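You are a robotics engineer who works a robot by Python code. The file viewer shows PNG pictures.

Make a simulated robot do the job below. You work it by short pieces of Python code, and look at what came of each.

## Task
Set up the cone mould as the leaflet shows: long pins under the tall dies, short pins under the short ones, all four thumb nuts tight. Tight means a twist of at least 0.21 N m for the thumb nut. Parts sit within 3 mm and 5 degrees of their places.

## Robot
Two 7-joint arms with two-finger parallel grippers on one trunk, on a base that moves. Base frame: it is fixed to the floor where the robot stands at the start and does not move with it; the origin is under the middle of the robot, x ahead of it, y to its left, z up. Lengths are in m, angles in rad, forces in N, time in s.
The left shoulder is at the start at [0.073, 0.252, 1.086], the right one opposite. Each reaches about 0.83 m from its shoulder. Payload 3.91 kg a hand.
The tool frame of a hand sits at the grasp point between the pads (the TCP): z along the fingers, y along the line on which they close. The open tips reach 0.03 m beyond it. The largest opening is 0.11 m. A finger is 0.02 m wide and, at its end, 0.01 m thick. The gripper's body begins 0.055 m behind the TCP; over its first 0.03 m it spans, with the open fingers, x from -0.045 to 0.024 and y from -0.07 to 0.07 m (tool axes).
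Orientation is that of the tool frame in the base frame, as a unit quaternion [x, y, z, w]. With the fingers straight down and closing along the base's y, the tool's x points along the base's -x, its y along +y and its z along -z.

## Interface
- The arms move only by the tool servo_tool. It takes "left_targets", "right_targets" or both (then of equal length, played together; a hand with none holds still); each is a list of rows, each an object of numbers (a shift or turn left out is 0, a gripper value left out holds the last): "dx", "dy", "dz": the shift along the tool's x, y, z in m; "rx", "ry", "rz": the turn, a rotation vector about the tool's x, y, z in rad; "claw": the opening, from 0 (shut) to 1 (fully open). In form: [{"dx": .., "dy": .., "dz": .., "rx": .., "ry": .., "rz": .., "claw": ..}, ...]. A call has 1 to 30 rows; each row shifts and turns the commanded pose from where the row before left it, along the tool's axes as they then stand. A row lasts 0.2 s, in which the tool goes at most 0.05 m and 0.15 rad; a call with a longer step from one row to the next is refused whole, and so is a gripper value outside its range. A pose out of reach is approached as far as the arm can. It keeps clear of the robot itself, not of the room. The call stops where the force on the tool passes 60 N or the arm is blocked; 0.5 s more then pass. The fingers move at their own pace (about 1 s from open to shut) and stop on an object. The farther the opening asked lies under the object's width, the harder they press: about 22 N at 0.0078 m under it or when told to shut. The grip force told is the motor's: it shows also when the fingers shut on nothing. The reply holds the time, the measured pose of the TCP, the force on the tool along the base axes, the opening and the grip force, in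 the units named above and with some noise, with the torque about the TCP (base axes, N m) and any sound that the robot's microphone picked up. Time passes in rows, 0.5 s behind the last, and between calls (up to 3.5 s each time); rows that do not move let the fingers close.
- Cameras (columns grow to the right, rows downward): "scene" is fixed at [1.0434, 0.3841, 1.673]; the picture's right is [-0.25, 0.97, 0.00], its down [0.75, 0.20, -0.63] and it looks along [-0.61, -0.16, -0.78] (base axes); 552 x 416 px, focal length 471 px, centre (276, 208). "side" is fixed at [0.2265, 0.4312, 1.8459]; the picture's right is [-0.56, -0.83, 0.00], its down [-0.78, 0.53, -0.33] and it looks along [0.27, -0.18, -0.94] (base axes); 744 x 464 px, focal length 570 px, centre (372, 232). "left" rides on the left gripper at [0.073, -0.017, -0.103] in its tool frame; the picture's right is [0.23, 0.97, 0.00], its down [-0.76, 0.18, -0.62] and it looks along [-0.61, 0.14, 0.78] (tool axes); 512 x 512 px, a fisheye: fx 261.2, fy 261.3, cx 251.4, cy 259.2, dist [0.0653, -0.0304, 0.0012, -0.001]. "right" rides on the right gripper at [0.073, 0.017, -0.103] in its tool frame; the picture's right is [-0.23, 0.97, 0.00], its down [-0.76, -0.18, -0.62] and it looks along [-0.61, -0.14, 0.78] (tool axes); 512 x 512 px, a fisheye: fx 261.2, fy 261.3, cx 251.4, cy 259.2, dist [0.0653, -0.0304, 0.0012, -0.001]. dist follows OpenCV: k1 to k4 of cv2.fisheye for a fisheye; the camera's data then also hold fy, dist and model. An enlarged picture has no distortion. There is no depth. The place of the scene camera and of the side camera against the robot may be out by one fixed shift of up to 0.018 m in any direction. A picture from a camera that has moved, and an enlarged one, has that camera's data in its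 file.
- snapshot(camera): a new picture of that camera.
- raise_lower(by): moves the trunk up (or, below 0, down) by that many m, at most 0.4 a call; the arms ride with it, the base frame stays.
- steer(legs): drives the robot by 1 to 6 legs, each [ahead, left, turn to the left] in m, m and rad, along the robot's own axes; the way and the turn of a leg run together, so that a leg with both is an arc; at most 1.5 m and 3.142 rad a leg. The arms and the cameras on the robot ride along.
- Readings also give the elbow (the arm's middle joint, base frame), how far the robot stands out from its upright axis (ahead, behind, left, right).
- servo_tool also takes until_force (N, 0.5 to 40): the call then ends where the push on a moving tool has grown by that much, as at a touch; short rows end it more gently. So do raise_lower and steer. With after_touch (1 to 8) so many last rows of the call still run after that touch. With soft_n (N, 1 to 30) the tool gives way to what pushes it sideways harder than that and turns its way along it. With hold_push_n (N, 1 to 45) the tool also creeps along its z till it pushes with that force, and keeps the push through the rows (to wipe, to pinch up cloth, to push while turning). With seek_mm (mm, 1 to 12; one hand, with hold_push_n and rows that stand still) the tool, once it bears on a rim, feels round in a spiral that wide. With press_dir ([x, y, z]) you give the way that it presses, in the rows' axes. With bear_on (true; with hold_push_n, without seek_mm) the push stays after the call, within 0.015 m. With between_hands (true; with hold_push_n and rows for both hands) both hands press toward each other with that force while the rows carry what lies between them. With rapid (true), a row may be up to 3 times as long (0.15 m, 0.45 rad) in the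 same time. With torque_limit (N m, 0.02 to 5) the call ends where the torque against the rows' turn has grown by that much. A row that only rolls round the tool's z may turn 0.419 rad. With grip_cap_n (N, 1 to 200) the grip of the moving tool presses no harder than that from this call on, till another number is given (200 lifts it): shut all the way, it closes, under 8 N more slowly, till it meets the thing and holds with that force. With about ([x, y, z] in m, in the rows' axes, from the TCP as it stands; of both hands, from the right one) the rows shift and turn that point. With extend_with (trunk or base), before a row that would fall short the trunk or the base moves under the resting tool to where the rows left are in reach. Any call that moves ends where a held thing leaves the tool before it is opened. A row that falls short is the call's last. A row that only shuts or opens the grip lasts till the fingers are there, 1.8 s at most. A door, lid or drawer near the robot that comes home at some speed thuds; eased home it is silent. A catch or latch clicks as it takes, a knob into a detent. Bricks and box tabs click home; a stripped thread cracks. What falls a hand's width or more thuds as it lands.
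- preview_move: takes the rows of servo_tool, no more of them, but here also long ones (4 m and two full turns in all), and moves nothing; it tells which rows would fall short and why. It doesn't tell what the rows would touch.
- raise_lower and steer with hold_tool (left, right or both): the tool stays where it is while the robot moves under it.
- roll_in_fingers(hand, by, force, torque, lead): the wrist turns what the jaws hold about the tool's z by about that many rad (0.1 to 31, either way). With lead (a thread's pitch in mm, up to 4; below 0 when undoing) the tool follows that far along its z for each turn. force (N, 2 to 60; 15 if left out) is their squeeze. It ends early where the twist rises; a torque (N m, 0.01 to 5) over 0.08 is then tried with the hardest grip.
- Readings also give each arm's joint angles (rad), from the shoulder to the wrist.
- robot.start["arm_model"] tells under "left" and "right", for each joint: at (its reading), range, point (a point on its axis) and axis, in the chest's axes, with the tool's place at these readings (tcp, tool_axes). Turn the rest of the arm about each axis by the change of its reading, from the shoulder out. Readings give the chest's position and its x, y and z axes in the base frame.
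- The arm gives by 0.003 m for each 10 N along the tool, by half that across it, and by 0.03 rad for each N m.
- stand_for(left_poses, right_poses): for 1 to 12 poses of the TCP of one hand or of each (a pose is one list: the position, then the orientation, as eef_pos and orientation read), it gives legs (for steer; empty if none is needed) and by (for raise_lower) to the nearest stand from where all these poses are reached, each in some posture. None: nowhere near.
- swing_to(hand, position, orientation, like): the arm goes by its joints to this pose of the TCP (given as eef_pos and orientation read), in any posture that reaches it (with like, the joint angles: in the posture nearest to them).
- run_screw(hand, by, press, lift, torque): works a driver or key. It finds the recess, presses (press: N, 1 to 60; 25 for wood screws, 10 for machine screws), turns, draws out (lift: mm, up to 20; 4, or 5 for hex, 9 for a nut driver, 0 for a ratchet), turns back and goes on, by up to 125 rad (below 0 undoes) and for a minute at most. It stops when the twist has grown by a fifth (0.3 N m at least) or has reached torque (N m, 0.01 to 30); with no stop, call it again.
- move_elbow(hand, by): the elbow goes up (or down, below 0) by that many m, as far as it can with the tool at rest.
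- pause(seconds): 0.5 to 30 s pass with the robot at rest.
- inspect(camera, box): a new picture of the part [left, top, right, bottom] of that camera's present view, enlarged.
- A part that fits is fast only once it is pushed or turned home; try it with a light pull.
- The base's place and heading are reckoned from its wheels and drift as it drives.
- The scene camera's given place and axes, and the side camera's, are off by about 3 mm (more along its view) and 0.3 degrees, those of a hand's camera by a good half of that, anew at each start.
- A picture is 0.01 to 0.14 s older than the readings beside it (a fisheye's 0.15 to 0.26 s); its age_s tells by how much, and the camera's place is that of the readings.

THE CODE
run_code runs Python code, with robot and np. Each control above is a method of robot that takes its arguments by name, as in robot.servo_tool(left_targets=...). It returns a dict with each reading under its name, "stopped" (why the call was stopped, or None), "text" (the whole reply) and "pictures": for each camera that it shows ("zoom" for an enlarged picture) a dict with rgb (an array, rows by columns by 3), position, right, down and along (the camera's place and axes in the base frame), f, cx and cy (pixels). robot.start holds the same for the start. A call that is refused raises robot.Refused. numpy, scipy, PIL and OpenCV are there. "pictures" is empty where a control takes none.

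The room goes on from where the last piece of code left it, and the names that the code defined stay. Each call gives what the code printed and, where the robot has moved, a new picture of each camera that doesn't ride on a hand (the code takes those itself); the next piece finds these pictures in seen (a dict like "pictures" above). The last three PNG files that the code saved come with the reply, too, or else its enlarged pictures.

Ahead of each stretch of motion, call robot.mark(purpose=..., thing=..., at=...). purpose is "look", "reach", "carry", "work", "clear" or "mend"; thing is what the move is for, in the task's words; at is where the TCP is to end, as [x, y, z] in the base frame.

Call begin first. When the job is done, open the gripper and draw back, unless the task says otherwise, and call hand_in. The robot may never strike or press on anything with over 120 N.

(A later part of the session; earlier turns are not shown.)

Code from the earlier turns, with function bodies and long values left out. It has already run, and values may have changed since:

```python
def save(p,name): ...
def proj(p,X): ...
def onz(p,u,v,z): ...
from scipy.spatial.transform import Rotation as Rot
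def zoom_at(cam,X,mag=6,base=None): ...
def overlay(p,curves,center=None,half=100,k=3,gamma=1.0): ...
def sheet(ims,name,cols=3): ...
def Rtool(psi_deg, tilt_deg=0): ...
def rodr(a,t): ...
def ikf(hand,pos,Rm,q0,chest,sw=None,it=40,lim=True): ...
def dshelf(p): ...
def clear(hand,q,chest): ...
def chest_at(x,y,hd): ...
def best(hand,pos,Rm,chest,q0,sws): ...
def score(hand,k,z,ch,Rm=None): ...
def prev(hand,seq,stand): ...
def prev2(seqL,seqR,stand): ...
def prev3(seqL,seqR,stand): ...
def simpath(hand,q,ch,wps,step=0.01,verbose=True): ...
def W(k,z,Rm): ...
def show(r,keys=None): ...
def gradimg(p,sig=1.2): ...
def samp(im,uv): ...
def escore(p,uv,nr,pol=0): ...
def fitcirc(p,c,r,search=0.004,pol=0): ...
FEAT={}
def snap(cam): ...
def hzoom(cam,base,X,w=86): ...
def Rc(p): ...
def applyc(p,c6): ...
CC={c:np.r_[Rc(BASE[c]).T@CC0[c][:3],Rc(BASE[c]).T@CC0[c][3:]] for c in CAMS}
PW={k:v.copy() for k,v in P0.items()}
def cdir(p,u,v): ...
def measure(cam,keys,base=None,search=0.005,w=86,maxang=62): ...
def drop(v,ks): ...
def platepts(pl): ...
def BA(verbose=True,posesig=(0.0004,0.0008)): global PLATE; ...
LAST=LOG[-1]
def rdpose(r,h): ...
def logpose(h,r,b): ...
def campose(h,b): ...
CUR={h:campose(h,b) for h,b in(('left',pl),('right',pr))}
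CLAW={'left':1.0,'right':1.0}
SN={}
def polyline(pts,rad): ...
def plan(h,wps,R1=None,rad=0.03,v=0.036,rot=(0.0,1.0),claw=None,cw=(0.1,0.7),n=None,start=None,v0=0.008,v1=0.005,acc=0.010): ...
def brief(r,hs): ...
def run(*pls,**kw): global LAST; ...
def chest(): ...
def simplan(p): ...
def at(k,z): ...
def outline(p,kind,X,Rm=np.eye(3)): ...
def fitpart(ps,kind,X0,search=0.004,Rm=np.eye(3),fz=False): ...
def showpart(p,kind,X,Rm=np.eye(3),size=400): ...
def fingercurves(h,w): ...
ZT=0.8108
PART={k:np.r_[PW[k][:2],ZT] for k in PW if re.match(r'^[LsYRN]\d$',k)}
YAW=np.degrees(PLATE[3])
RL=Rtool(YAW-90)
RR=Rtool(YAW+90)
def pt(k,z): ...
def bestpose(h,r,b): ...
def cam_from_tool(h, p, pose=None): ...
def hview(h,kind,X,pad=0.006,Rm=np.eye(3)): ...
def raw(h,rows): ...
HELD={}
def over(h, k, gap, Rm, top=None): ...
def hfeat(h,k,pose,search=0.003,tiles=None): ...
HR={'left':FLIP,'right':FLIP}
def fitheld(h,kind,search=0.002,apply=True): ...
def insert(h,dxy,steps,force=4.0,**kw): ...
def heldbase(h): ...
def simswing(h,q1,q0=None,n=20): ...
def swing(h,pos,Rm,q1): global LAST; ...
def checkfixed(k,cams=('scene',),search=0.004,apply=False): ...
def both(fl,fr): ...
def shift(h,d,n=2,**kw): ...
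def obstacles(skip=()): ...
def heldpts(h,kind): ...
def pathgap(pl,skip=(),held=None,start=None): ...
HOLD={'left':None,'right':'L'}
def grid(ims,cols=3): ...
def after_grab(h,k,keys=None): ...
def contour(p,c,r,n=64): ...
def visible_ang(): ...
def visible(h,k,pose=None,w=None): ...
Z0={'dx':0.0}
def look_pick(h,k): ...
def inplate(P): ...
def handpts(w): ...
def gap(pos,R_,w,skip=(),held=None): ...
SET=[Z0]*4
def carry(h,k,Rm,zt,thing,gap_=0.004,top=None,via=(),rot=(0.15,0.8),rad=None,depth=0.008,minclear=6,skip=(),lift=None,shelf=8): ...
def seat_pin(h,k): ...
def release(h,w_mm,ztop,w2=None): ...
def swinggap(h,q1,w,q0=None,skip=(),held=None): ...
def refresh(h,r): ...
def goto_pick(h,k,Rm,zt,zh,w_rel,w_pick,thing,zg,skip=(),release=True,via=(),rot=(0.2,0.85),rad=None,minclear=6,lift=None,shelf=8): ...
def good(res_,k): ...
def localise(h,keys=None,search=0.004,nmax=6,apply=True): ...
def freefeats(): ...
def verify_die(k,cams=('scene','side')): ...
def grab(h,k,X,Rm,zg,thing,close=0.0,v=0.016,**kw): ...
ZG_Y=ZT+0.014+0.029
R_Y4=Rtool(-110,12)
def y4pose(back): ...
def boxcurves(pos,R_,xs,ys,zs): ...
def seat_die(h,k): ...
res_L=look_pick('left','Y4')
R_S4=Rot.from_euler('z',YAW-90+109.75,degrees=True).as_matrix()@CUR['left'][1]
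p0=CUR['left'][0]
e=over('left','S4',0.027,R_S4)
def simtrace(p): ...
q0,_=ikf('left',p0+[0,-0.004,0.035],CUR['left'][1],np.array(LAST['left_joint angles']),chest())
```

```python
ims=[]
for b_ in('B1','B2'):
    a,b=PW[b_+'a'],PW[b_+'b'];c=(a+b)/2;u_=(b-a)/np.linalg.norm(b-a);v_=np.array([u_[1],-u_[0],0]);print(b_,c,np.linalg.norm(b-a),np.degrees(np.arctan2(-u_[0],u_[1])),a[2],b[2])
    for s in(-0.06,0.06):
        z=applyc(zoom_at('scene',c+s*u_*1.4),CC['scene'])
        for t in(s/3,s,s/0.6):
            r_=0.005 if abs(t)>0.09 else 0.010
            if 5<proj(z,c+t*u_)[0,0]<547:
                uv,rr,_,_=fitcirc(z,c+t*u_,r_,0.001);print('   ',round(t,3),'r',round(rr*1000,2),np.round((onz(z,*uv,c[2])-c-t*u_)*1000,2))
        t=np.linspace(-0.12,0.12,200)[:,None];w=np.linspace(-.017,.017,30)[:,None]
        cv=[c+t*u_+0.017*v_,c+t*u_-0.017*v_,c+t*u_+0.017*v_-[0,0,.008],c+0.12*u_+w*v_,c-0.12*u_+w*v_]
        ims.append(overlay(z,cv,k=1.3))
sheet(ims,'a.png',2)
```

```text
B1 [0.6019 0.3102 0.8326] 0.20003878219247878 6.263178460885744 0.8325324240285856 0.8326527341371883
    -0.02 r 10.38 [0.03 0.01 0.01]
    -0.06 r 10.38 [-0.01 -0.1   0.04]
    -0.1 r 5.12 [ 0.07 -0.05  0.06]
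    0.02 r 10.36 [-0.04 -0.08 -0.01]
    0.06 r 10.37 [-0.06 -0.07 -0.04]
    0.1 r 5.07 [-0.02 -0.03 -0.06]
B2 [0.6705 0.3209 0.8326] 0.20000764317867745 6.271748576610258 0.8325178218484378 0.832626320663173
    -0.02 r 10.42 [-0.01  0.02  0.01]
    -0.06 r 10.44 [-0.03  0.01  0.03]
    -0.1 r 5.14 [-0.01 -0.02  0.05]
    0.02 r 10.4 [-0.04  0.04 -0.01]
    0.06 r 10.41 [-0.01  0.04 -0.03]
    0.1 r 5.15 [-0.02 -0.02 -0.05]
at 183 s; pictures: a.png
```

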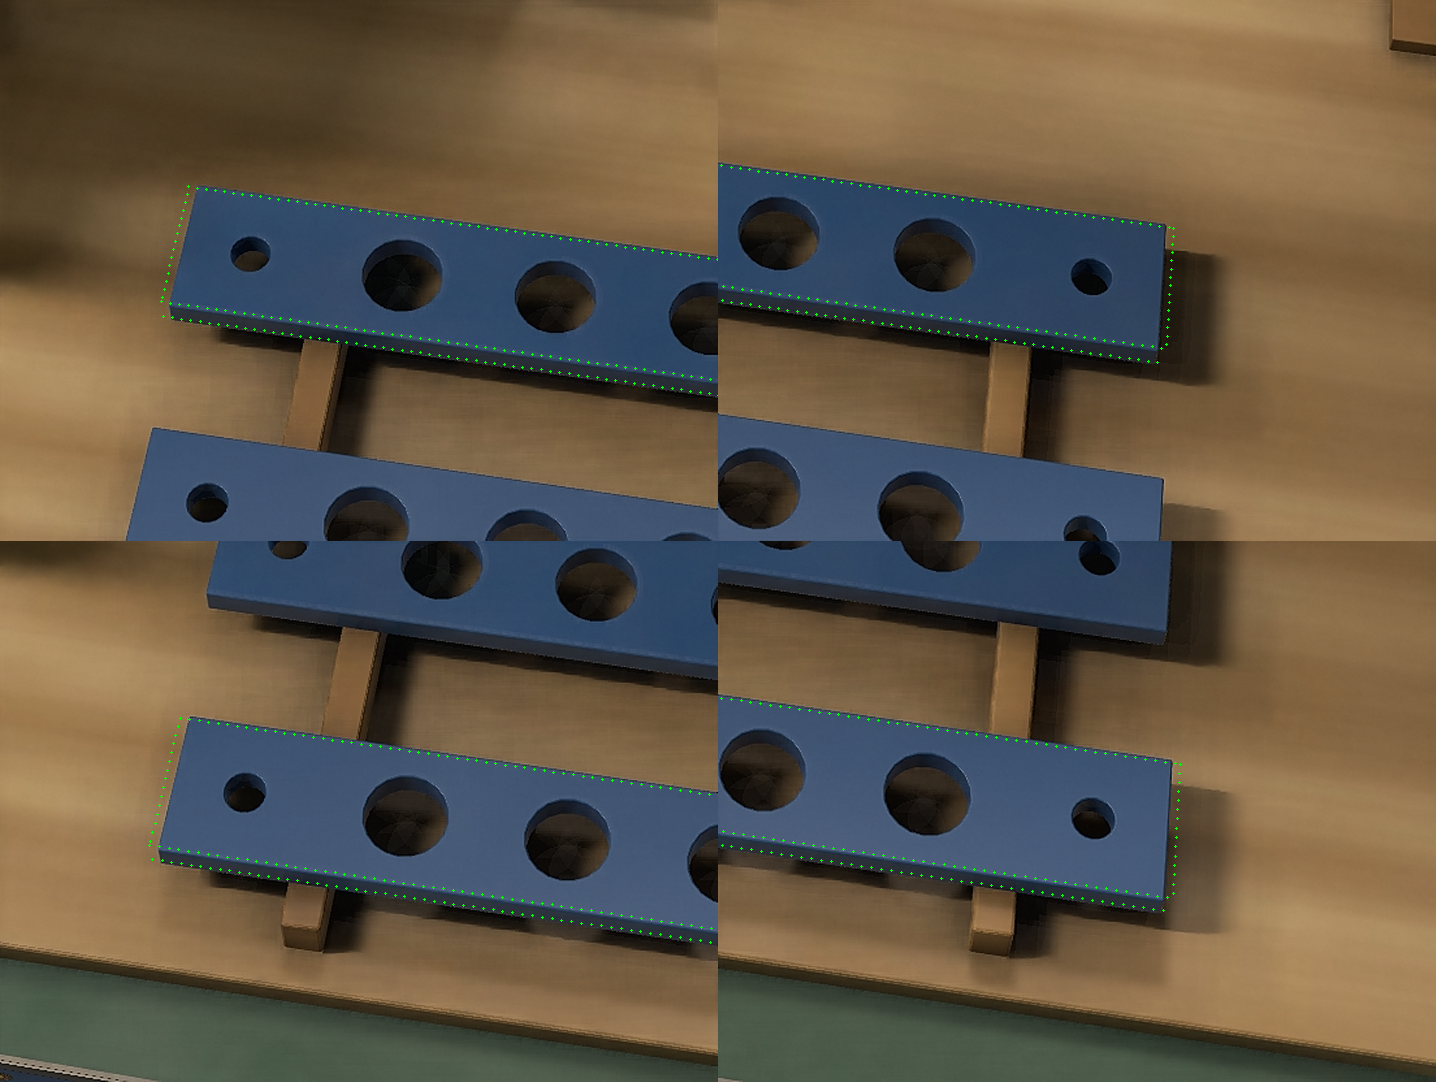

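```python
BC={b_:(PW[b_+'a']+PW[b_+'b'])/2 for b_ in('B1','B2')}
for b_ in('B1','B2'):
    u_=(PW[b_+'b']-PW[b_+'a']);u_/=np.linalg.norm(u_)
    for i,t in enumerate((-.06,-.02,.02,.06)): PW[b_+str(i+1)]=BC[b_]+t*u_;FEAT[b_+str(i+1)]=(0.0104,0)
    for s in'ab': FEAT[b_+s]=(0.0051,0)
ZG_B=0.8326-0.008-0.004+0.029
def travel(h,wps,Rm,w_rel,w_end,thing,at_,rad,rot=(0.25,0.85),skip=(),purpose='reach',shelf=10,minclear=6,settle=True,cw=(0.35,0.75),**kw):
    c0=CLAW[h]
    if w_rel: CLAW[h]=w_rel/110
    pl=plan(h,wps,Rm,rad=rad,rot=rot,claw=w_end/110 if abs(w_end/110-CLAW[h])>0.028 else None,cw=cw,**kw);g=pathgap(pl,skip);CLAW[h]=c0
    if w_rel: pl['rows']=[{'claw':w_rel/110}]+pl['rows']
    if settle: pl['rows']+=SET
    cm=simplan(pl)[1] if h=='left' else np.array([99]);t=robot.preview_move(**{h+'_targets':pl['rows']})['text'];print('rows',len(pl['rows']),'gap',g,t,cm)
    if 'every row' not in t or g[0]<minclear or cm.min()<shelf: print('NOT RUN');return False
    robot.mark(purpose=purpose,thing=thing,at=[float(x) for x in at_]);run(pl);return True
p0=CUR['left'][0]
if travel('left',[np.r_[p0[:2],0.932],np.r_[BC['B1'][:2],0.932],np.r_[BC['B1'][:2],0.885]],RL,38,50,'bar',np.r_[BC['B1'][:2],ZG_B],[0.012,0.03],skip=['S4']):
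    ims=localise('left');sheet([SN['left']['rgb'],grid(ims)],'a.png',2);sheet(verify_die('S4',('scene',)),'b.png',1)
```

```text
rows 16 gap (14.3, 'T4') every row is in reach [ 77.  62. 180. 366. 321.]
left tcp [0.6002 0.3088 0.8866] rd [0.6014 0.3088 0.8872] psi -83.68 z [-0.0006  0.0034] F [-0.1, 0.4, -0.4] w 0.0495 g 0.0 q [-0.8   2.41  1.18  1.74  1.72 -1.33 -0.7 ]
  elbow [0.364, 0.4919, 1.1482] clear [ 79.  64. 182. 368. 324.]
  t 187.1 stopped None ["left joints allow a turn about the tool's z of: [2.269, -3.665]"]
  loc left [ 0.44  0.26 -0.55] [-0.2 -0.2  0.5] {'B13': 0.01, 'B14': 0.12, 'B12': 0.03, 'B1b': 0.15, 'B23': 0.06, 'B24': 0.02} dropped []
  die S4 [1.28 0.1  0.  ] 1.23
at 187 s; pictures: scene, side, a.png, b.png
```

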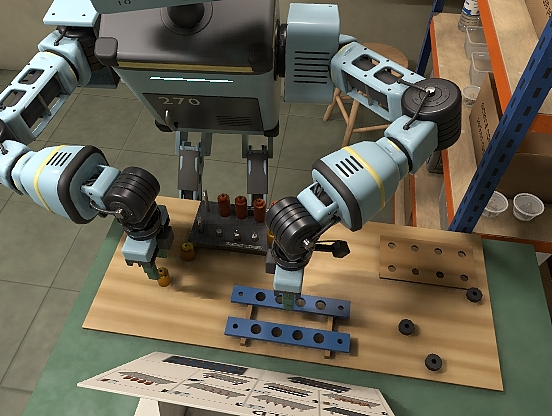

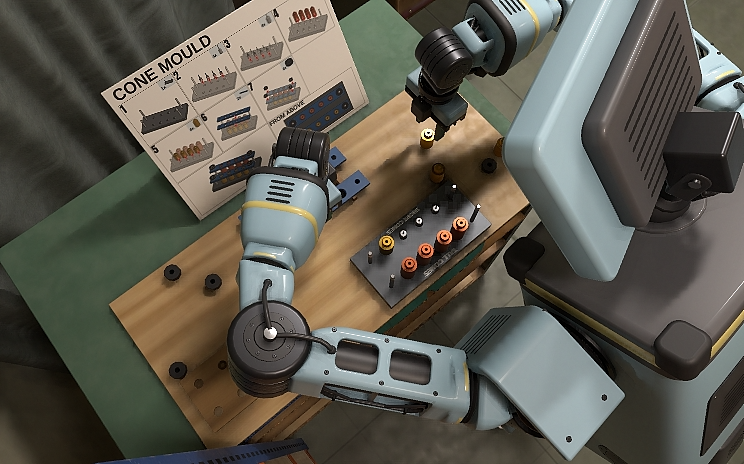

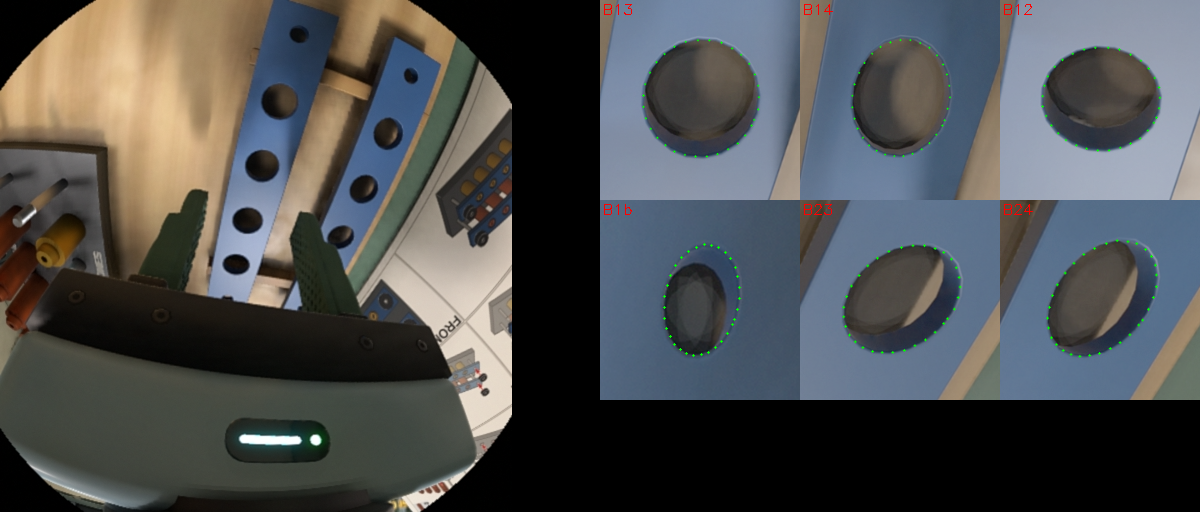

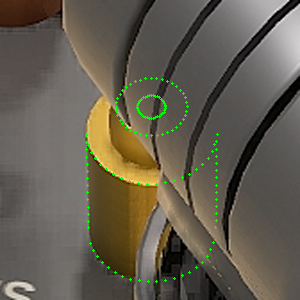

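```python
verify_die('S4',('side',))
refresh('right',LAST);res_=look_pick('right','Y2')
if good(res_,'Y2'):
    grab('right','Y2',res_[0],RR,ZG_Y,'short die')
    if 0.023<LAST['right_gripper_width']<0.028 and carry('right','S3',RR,0.925,'short die',gap_=0.027,depth=0,rad=[0.035,0.02]): seat_die('right','S3')
```

```text
die S4 [0.87 0.85 0.  ] 2.3
  loc right [-0.17  0.54 -0.71] [0.1 0.1 0. ] {'Y3': 0.08, 'N1': 0.06, 'ET1': 0.05} dropped []
  seen Y2 [-0.59 -0.04  0.  ] 2.21
  gap (27.1, 'Y3') [99]
right tcp [0.6148 0.0414 0.8558] rd [0.6166 0.041  0.8552] psi 96.12 z [0.0015 0.0009] F [0.8, -0.8, -0.2] w 0.0256 g 22.0 q [ 1.97  0.32 -1.52  1.66  1.44 -1.59 -0.15]
  t 189.0 stopped None ["right joints allow a turn about the tool's z of: [3.316, -2.793]"]
  loc: too few ['N1']
  held right [-0.46 -0.5  45.04] was [ 0.    0.   45.04] 2.06
rows 17 gap (14.0, 'S4') every row is in reach [99]
right tcp [0.4731 0.1991 0.8984] rd [0.4744 0.1998 0.8979] psi 96.62 z [ 0.0013 -0.0018] F [0.2, -0.2, -0.1] w 0.0256 g 21.9 q [ 2.05 -0.18 -1.51  1.52  1.51 -1.64  0.2 ]
  t 192.5 stopped None ["right joints allow a turn about the tool's z of: [2.793, -3.142]"]
  loc right [ 0.05 -0.22  0.03] [ 0.2 -1.5  0.1] {'ET2': 0.12, 'ET3': 0.11, 'ES4': 0.15, 'ET1': 0.13, 'B1a': 0.12, 'B11': 0.09} dropped []
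  held right [-0.53 -0.1  45.04] was [-0.46 -0.5  45.04] 1.71
  rel [-0.04  0.92 24.68]
right tcp [0.473  0.1979 0.8887] rd [0.4738 0.1974 0.8881] psi 96.64 z [ 0.0014 -0.0013] F [0.8, -0.4, -1.1] w 0.0256 g 22.1 q [ 2.04 -0.18 -1.52  1.52  1.5  -1.63  0.2 ]
  t 193.8 stopped None ["right joints allow a turn about the tool's z of: [2.793, -3.142]"]
  loc right [0.13 0.48 0.16] [ 0.1 -1.2  0. ] {'ET2': 0.1, 'ES4': 0.14, 'ET3': 0.04, 'ET1': 0.09, 'B1a': 0.13, 'B11': 0.11} dropped []
  rel [-0.13  0.34 15.12]
right tcp [0.4726 0.1967 0.8737] rd [0.4743 0.1958 0.8732] psi 96.61 z [ 0.0019 -0.0007] F [0.1, -0.6, -0.2] w 0.0256 g 21.6 q [ 2.01 -0.18 -1.55  1.52  1.47 -1.61  0.2 ]
  t 196.8 stopped stopped in row 12 (right hand): the force on the tool changed by as much as was asked; the commanded pose now lies on the row's line, as far along as the tool got ["right joints allow a turn about the tool's z of: [2.793, -3.142]", "stopped in row 12 (right hand): the force on the tool changed by as much as was asked; the commanded pose now lies on the row's line, as far along as the tool got"]
  loc right [ 0.21  0.71 -0.29] [ 0.2 -0.4 -0.1] {'ET2': 0.04, 'ET3': 0.08, 'ET1': 0.05, 'B1a': 0.04, 'B11': 0.1, 'B2a': 0.06} dropped []
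  rel [-0.41 -0.55 -0.26]
  held right [-0.58 -0.53 45.04] was [-0.53 -0.1  45.04] 1.74
seated
at 197 s; pictures: scene, side, a.png, b.png
```

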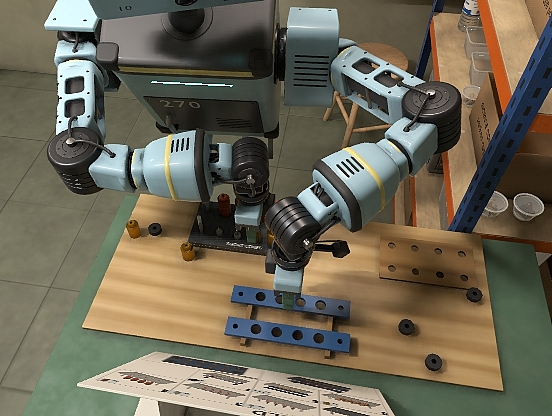

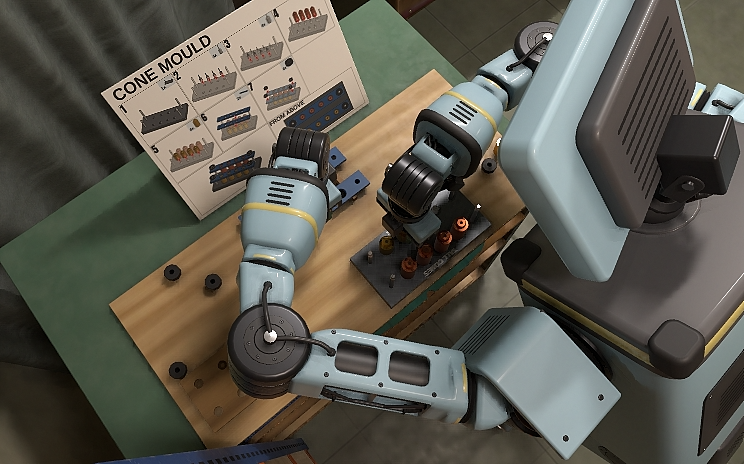

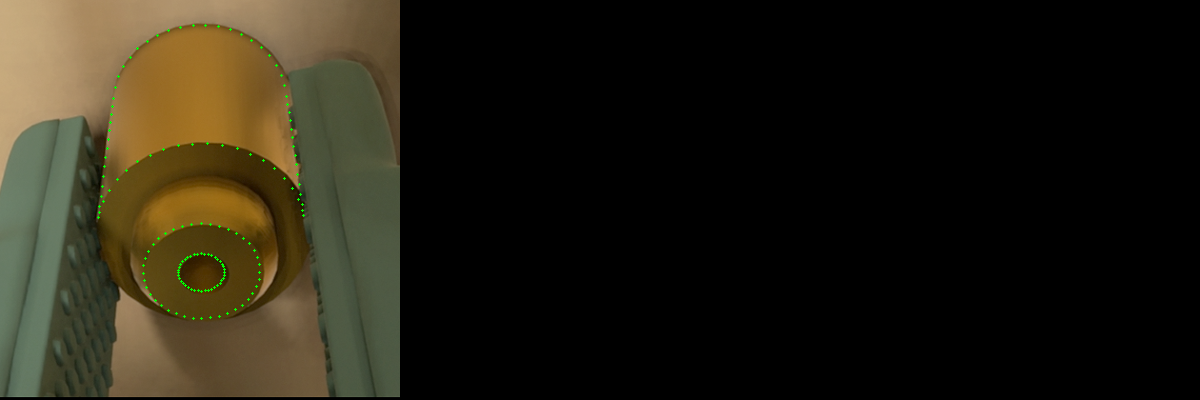

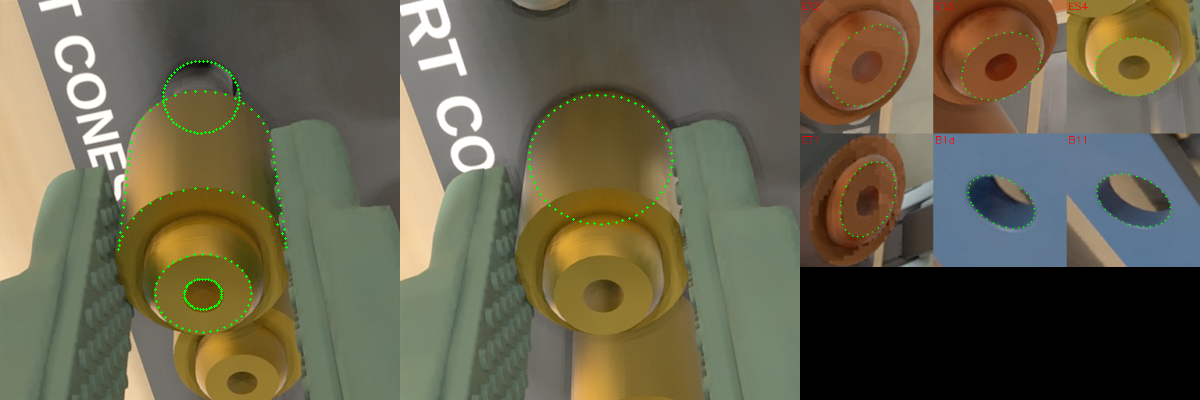

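```python
R_Y3=Rtool(YAW+8)
print(gap(pt('Y3',ZG_Y),R_Y3,0.04,skip=['Y3']))
res_=goto_pick('right','Y3',R_Y3,0.935,0.897,38,38,'short die',ZG_Y,skip=['S3'],rad=[0.012,0.025],rot=(0.15,0.92))
sheet(verify_die('S3',('side',))+verify_die('S4',('side',)),'b.png',2)
```

```text
(11.5, 'plate')
rows 22 gap (12.0, 'T3') every row is in reach [99]
right tcp [0.5435 0.068  0.8976] rd [0.5439 0.0668 0.8964] psi 14.39 z [-0.0034 -0.0005] F [0.0, 0.7, 0.9] w 0.0377 g 0.0 q [ 2.02  0.24 -1.46  1.83  1.51 -1.68  1.52]
  t 201.5 stopped None ["right joints allow a turn about the tool's z of: [1.396, -4.538]"]
  loc right [ 0.93  0.09 -0.08] [-0.9  0.4  1.7] {'stS0': 0.05, 'N1': 0.19, 'Y1': 0.21, 'B13': 0.06, 'B24': 0.1} dropped []
  seen Y3 [-0.38 -0.12  0.  ] 1.87
  die S3 [-0.33 -0.4   0.  ] 1.81
  die S4 [0.84 0.88 0.  ] 2.13
at 202 s; pictures: scene, side, a.png, b.png
```

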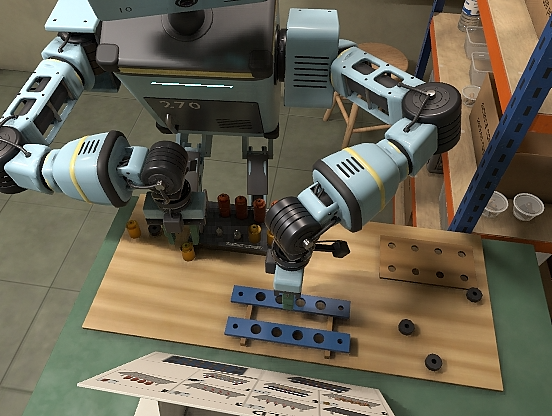

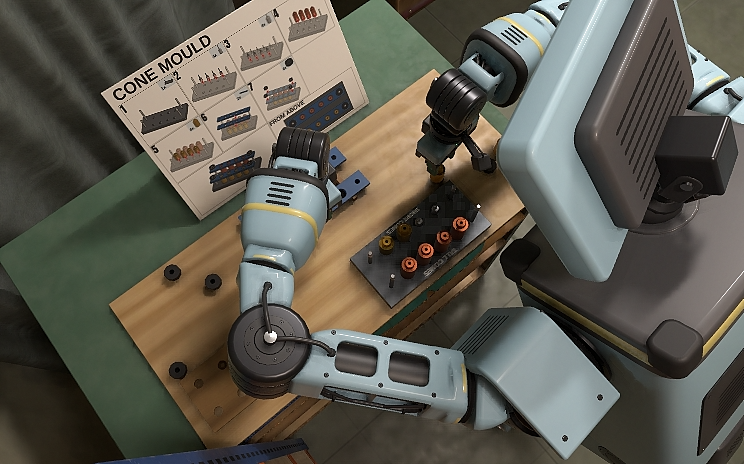

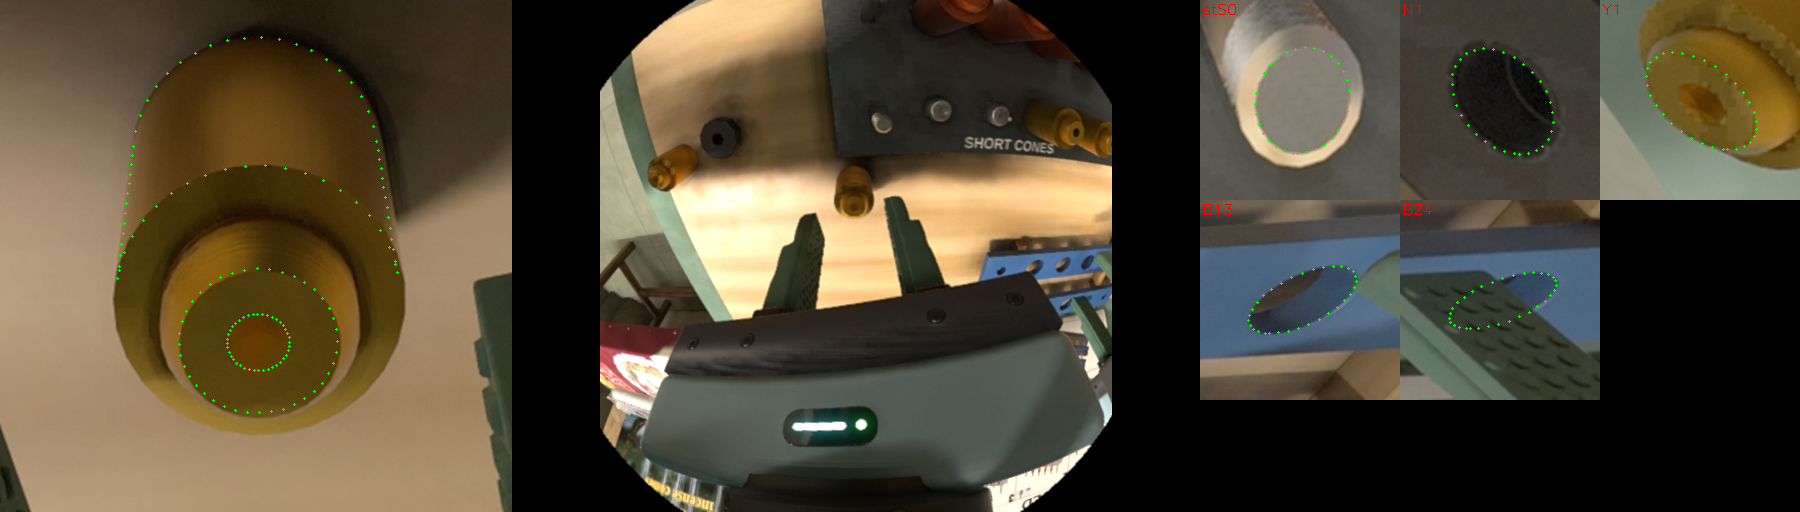

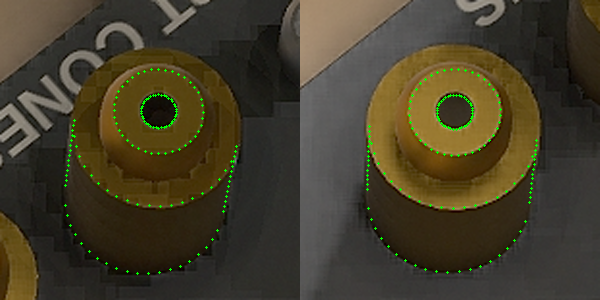

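```python
if good(res_,'Y3'):
    grab('right','Y3',res_[0],R_Y3,ZG_Y,'short die')
    if 0.023<LAST['right_gripper_width']<0.028 and carry('right','S2',RR,0.925,'short die',gap_=0.027,depth=0,rad=[0.03,0.02],rot=(0.1,0.85)): seat_die('right','S2')
```

```text
gap (11.2, 'plate') [99]
right tcp [0.5437 0.0683 0.8534] rd [0.5445 0.0676 0.8518] psi 14.02 z [0.0037 0.0017] F [-0.6, 0.1, -0.1] w 0.0257 g 22.2 q [ 1.95  0.24 -1.51  1.82  1.42 -1.63  1.52]
  t 203.6 stopped None ["right joints allow a turn about the tool's z of: [1.571, -4.538]"]
  loc right [ 0.28 -0.05 -0.41] [-0.7  0.2  0.7] {'DS1': 0.32, 'stS0': 0.16, 'N1': 0.08, 'DS2': 0.13} dropped []
  held right [ 1.   -0.33 42.21] was [-0.    0.   42.22] 2.13
rows 22 gap (14.0, 'S3') every row is in reach [99]
right tcp [0.4741 0.1605 0.8973] rd [0.476  0.1605 0.8974] psi 96.29 z [-0.002  -0.0025] F [0.0, -0.1, -2.0] w 0.0256 g 22.2 q [ 2.03 -0.07 -1.5   1.68  1.5  -1.66  0.26]
  t 208.1 stopped None ["right joints allow a turn about the tool's z of: [2.793, -3.142]"]
  loc right [ 0.05  0.15 -0.12] [ 0.3 -0.4  0.2] {'stS0': 0.07, 'ET1': 0.11, 'ET2': 0.09, 'stT0': 0.01, 'B1a': 0.04, 'B11': 0.08} dropped []
  held right [ 1.14 -0.1  42.21] was [ 1.   -0.33 42.21] 1.98
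  rel [-3.5   0.37 26.26]
right tcp [0.478  0.1586 0.8865] rd [0.4791 0.1578 0.8862] psi 96.27 z [-0.0018 -0.0019] F [1.1, -0.4, -2.3] w 0.0256 g 22.3 q [ 2.01 -0.06 -1.51  1.68  1.48 -1.65  0.24]
  t 209.4 stopped None ["right joints allow a turn about the tool's z of: [2.793, -3.142]"]
  loc right [0.14 0.28 0.36] [ 0.  -0.4  0.1] {'stS0': 0.08, 'ET1': 0.06, 'ES3': 0.14, 'ET2': 0.03, 'stT0': 0.08, 'B1a': 0.06} dropped []
  rel [ 0.55 -1.35 15.95]
right tcp [0.4776 0.1611 0.8716] rd [0.4794 0.1615 0.8709] psi 96.26 z [-0.0017 -0.0024] F [0.3, 0.1, 0.6] w 0.0256 g 22.3 q [ 2.   -0.06 -1.54  1.67  1.47 -1.62  0.24]
  t 212.6 stopped stopped in row 13 (right hand): the force on the tool changed by as much as was asked; the commanded pose now lies on the row's line, as far along as the tool got ["right joints allow a turn about the tool's z of: [2.793, -3.142]", "stopped in row 13 (right hand): the force on the tool changed by as much as was asked; the commanded pose now lies on the row's line, as far along as the tool got"]
  loc right [-0.16 -0.42 -0.24] [ 0.1 -0.1  0. ] {'stS0': 0.04, 'ET1': 0.05, 'ET2': 0.05, 'stT0': 0.05, 'B1a': 0.01, 'B2a': 0.01} dropped []
  rel [-0.16  0.43  0.46]
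  held right [ 0.99 -0.3  42.21] was [ 1.14 -0.1  42.21] 1.77
seated
at 213 s; pictures: scene, side, a.png, b.png
```

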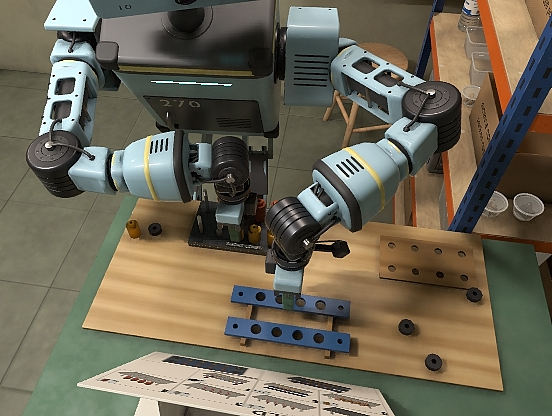

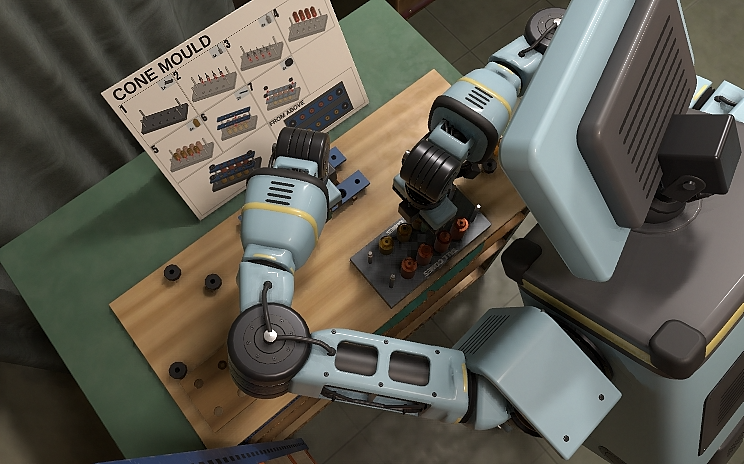

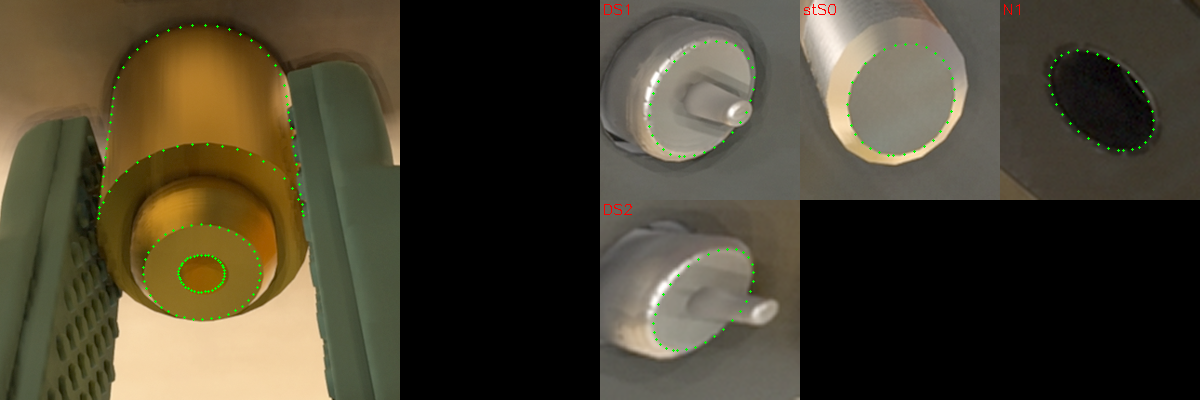

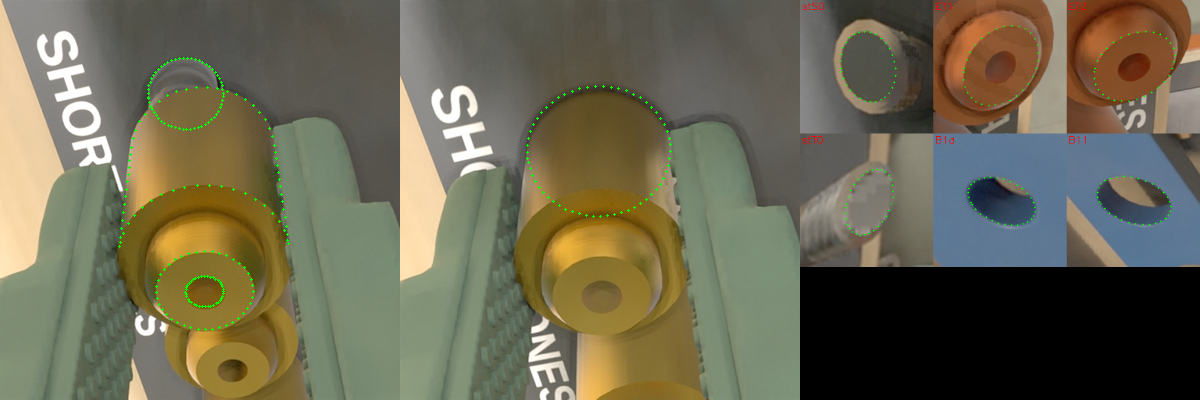

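```python
res_=goto_pick('right','Y1',RR,0.932,0.897,38,38,'short die',ZG_Y,skip=['S2'],rad=[0.012,0.03])
sheet(verify_die('S2'),'b.png',2)
```

```text
rows 18 gap (12.6, 'T2') every row is in reach [99]
right tcp [ 0.5203 -0.071   0.8967] rd [ 0.5224 -0.0716  0.8957] psi 96.79 z [-0.0021  0.0013] F [0.1, -0.5, -0.4] w 0.0381 g 0.1 q [ 1.95  0.66 -1.41  2.25  1.52 -1.7   0.08]
  t 216.6 stopped None ["right joints allow a turn about the tool's z of: [2.967, -2.967]"]
  loc: too few ['N1']
  seen Y1 [ 0.22 -1.14  0.  ] 2.08
  die S2 [-0.15  1.42 -0.29] 2.06
at 217 s; pictures: scene, side, a.png, b.png
```

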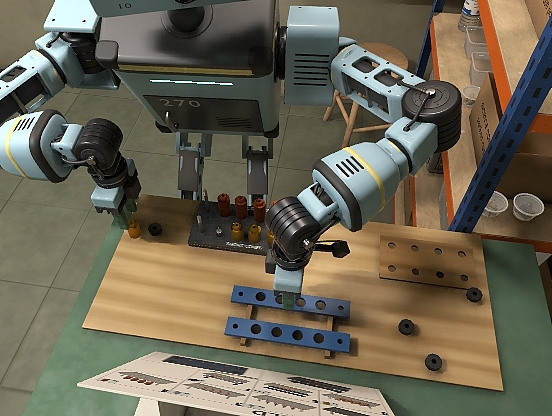

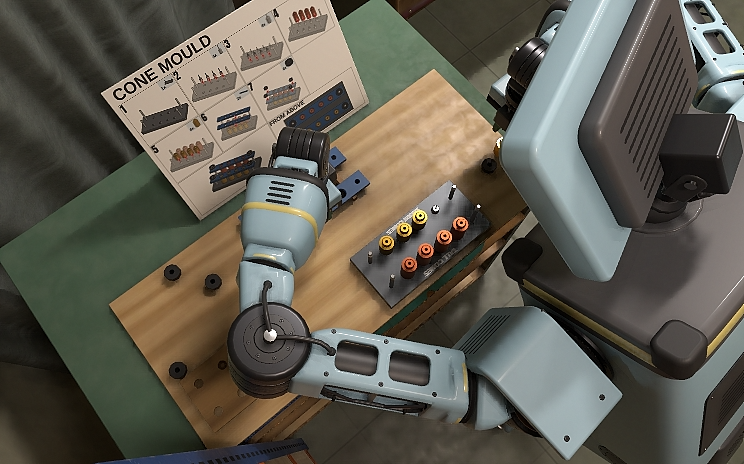

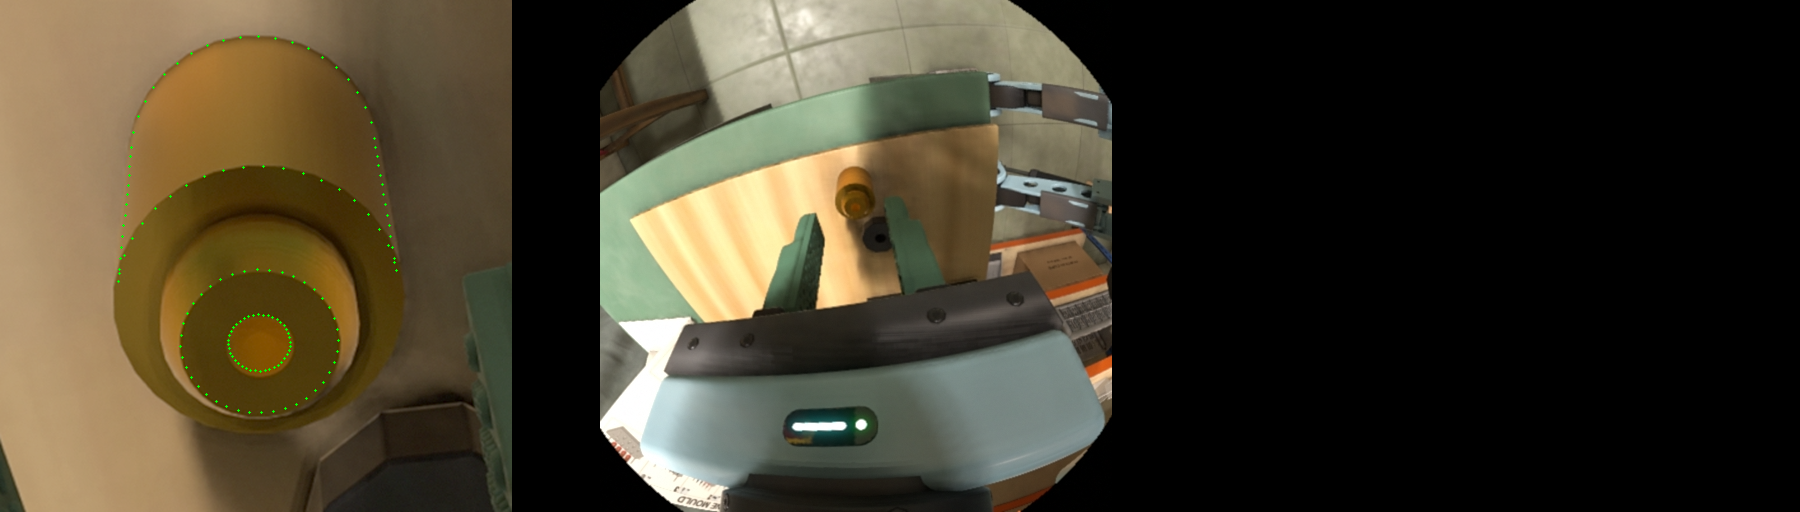

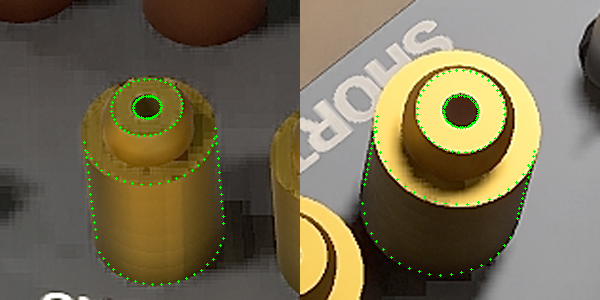

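```python
if good(res_,'Y1'):
    grab('right','Y1',res_[0],RR,ZG_Y,'short die')
    if 0.023<LAST['right_gripper_width']<0.028 and carry('right','S1',RR,0.945,'short die',gap_=0.027,depth=0,rad=[0.04,0.02]): seat_die('right','S1')
```

```text
gap (21.4, 'N1') [99]
right tcp [ 0.5177 -0.0703  0.8519] rd [ 0.5191 -0.071   0.8512] psi 96.17 z [-0.003   0.0013] F [-0.6, 0.9, 0.2] w 0.0265 g 21.7 q [ 1.89  0.67 -1.5   2.24  1.4  -1.63  0.08]
  t 218.5 stopped None ["right joints allow a turn about the tool's z of: [2.967, -2.967]"]
  held right [ 0.9  -0.26 41.06] was [ 0.   -0.   41.06] 2.17
rows 17 gap (14.0, 'S2') every row is in reach [99]
right tcp [0.4827 0.1209 0.8982] rd [0.4838 0.1201 0.8965] psi 96.16 z [ 0.0037 -0.0019] F [0.4, -0.5, -1.6] w 0.0265 g 22.0 q [ 2.02  0.05 -1.49  1.81  1.51 -1.67  0.27]
  t 222.0 stopped None ["right joints allow a turn about the tool's z of: [2.793, -3.142]"]
  loc right [ 0.24 -0.45 -0.43] [ 0.6 -0.5  0.8] {'stS0': 0.04, 'stT0': 0.07, 'ET1': 0.03, 'B1a': 0.02, 'B2a': 0.06} dropped []
  held right [ 0.89 -0.33 41.06] was [ 0.9  -0.26 41.06] 1.99
  rel [ 1.7   0.51 28.07]
right tcp [0.4797 0.1195 0.8845] rd [0.4807 0.1179 0.8842] psi 96.18 z [ 0.0036 -0.0023] F [-0.6, 0.0, -1.9] w 0.0265 g 22.0 q [ 2.02  0.05 -1.52  1.82  1.49 -1.64  0.28]
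  t 223.3 stopped None ["right joints allow a turn about the tool's z of: [2.793, -3.142]"]
  loc right [ 0.09  0.06 -0.04] [ 0.7 -0.2  0.9] {'stS0': 0.1, 'ET1': 0.03, 'stT0': 0.07, 'B1a': 0.09} dropped []
  rel [-1.49 -0.36 14.74]
right tcp [0.4825 0.1199 0.8704] rd [0.4846 0.1191 0.8697] psi 96.22 z [ 0.0035 -0.002 ] F [0.3, 0.0, -0.5] w 0.0265 g 21.5 q [ 2.    0.06 -1.54  1.82  1.46 -1.62  0.26]
  t 226.2 stopped stopped in row 12 (right hand): the force on the tool changed by as much as was asked; the commanded pose now lies on the row's line, as far along as the tool got ["right joints allow a turn about the tool's z of: [2.793, -3.142]", "stopped in row 12 (right hand): the force on the tool changed by as much as was asked; the commanded pose now lies on the row's line, as far along as the tool got"]
  loc right [ 0.15 -0.47 -0.23] [ 0.   0.1 -0.2] {'stS0': 0.07, 'ET1': 0.05, 'stT0': 0.06} dropped []
  rel [ 1.31 -0.48  0.46]
  held right [ 0.81 -0.28 41.06] was [ 0.89 -0.33 41.06] 1.83
seated
at 226 s; pictures: scene, side, a.png, b.png
```

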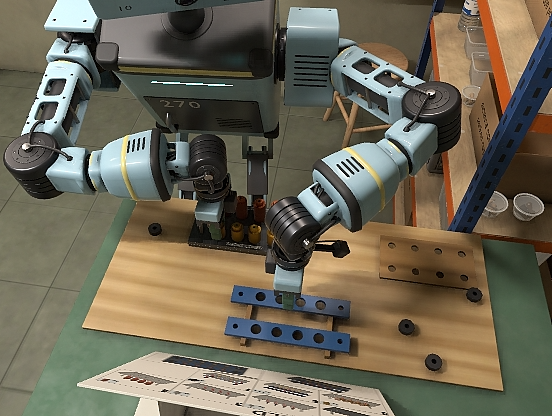

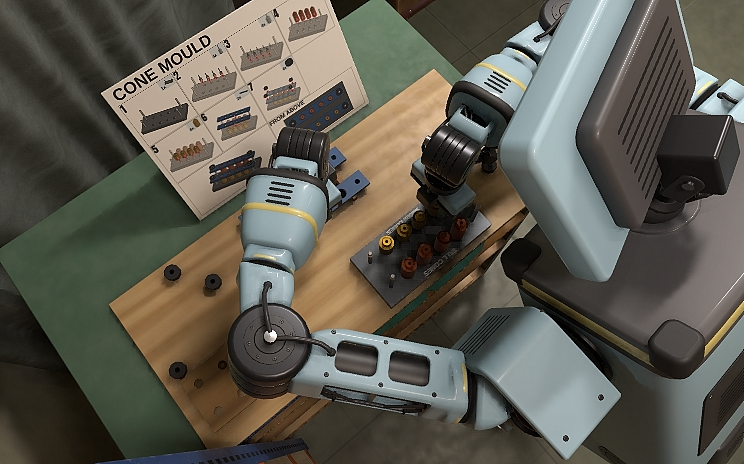

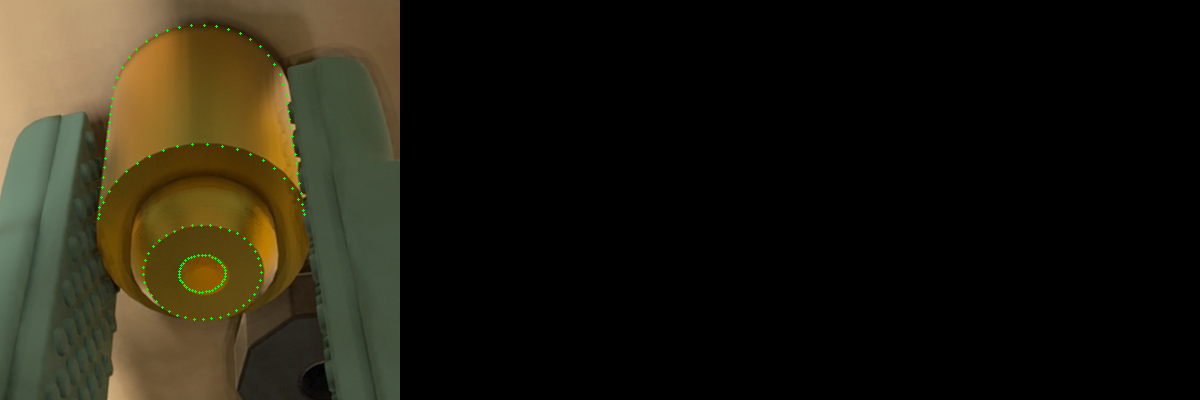

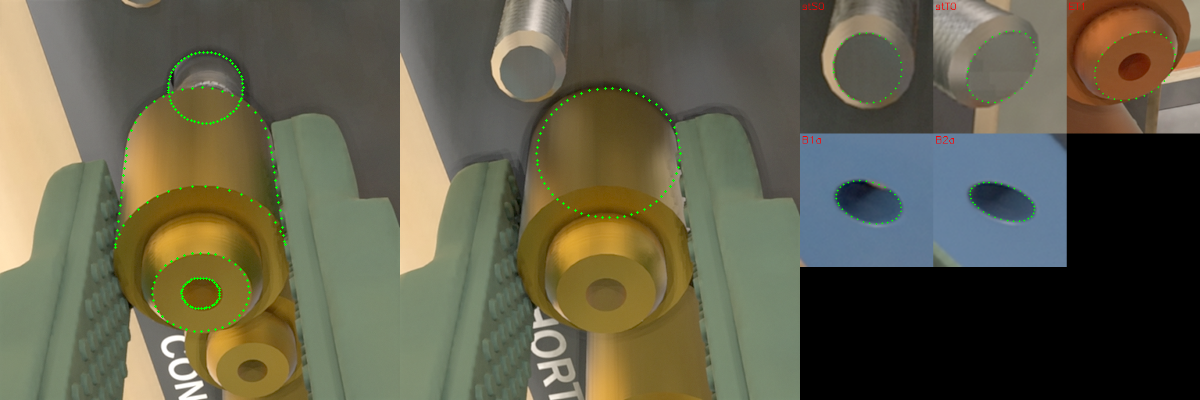

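```python
def decagon(c,th,rc=0.015,n=6):
    P=[];T=[]
    for i in range(10):
        a0=th+np.radians(36*i-18);a1=a0+np.radians(36);A=np.array([np.cos(a0),np.sin(a0),0])*rc;B=np.array([np.cos(a1),np.sin(a1),0])*rc
        for s in np.linspace(0.1,0.9,n): P.append(A+s*(B-A));T.append((B-A)/np.linalg.norm(B-A))
    return np.array(P)+c,np.array(T)
def nutyaw(ps,top):
    # direction of a flat's normal (deg, mod 36) and corner radius
    best_=(-1,)
    for rc in(0.0143,0.0147,0.015,0.0153):
        for th in np.arange(0,36,1.0):
            P,T=decagon(top,np.radians(th),rc);s=0
            for p in ps:
                uv=proj(p,P);tg=proj(p,P+1e-4*T)-uv;nr=np.c_[tg[:,1],-tg[:,0]];nr/=np.linalg.norm(nr,axis=1)[:,None];s+=escore(p,uv,nr)
            if s>best_[0]: best_=(s,th,rc)
    return best_[1],best_[2]
NYAW={};ims=[]
for k in('N1','N2','N3','N4'):
    z=applyc(zoom_at('scene',PW[k]),CC['scene']);uv,rr,_,_=fitcirc(z,PW[k],0.0044,0.003,1);X=onz(z,*uv,PW[k][2]);NYAW[k],rc=nutyaw([z],PW[k]);print(k,NYAW[k],rc,np.round((X-PW[k])*1000,2),PW[k][2]-ZT)
    ims.append(overlay(z,[np.repeat(decagon(PW[k],np.radians(NYAW[k]),rc)[0],2,0),np.repeat(decagon(PW[k]-[0,0,0.011],np.radians(NYAW[k]),rc)[0],2,0)],PW[k],half=66,k=3,gamma=0.5))
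sheet(ims,'c.png',4)
def flatpsi(k,psi0):
    # tool y (closing axis) points along psi+90
    return psi0+((NYAW[k]-(psi0+90)+18)%36-18)
R_N1=Rtool(flatpsi('N1',YAW+90));print(flatpsi('N1',YAW+90))
ZG_N=ZT+0.005+0.029
p0=CUR['right'][0]
if travel('right',[np.r_[p0[:2],0.935],pt('N1',0.935),pt('N1',0.885)],R_N1,38,43,'thumb nut',pt('N1',ZG_N),[0.012,0.03],skip=['S1']):
    sheet(verify_die('S1'),'b.png',2);save(SN['right'],'a.png')
```

```text
N1 19.0 0.0153 [-0.1 -0.3  0. ] 0.016021927707321804
N2 3.0 0.015 [-0.05 -0.01  0.  ] 0.01604421684243873
N3 28.0 0.015 [ 0.02 -0.01  0.  ] 0.0160336621690782
N4 29.0 0.015 [ 0.04 -0.03  0.  ] 0.016023633503299384
109.00000000000001
rows 16 gap (13.1, 'T1') every row is in reach [99]
right tcp [ 0.5005 -0.0273  0.8859] rd [ 0.5024 -0.0285  0.8859] psi 108.98 z [-0.0026 -0.0002] F [0.2, 0.2, -0.1] w 0.0434 g 0.1 q [ 1.97  0.51 -1.46  2.21  1.5  -1.68 -0.02]
  t 229.7 stopped None ["right joints allow a turn about the tool's z of: [2.967, -2.967]"]
  die S1 [ 0.73  0.31 -0.28] 1.93
at 230 s; pictures: scene, side, c.png, b.png, a.png
```

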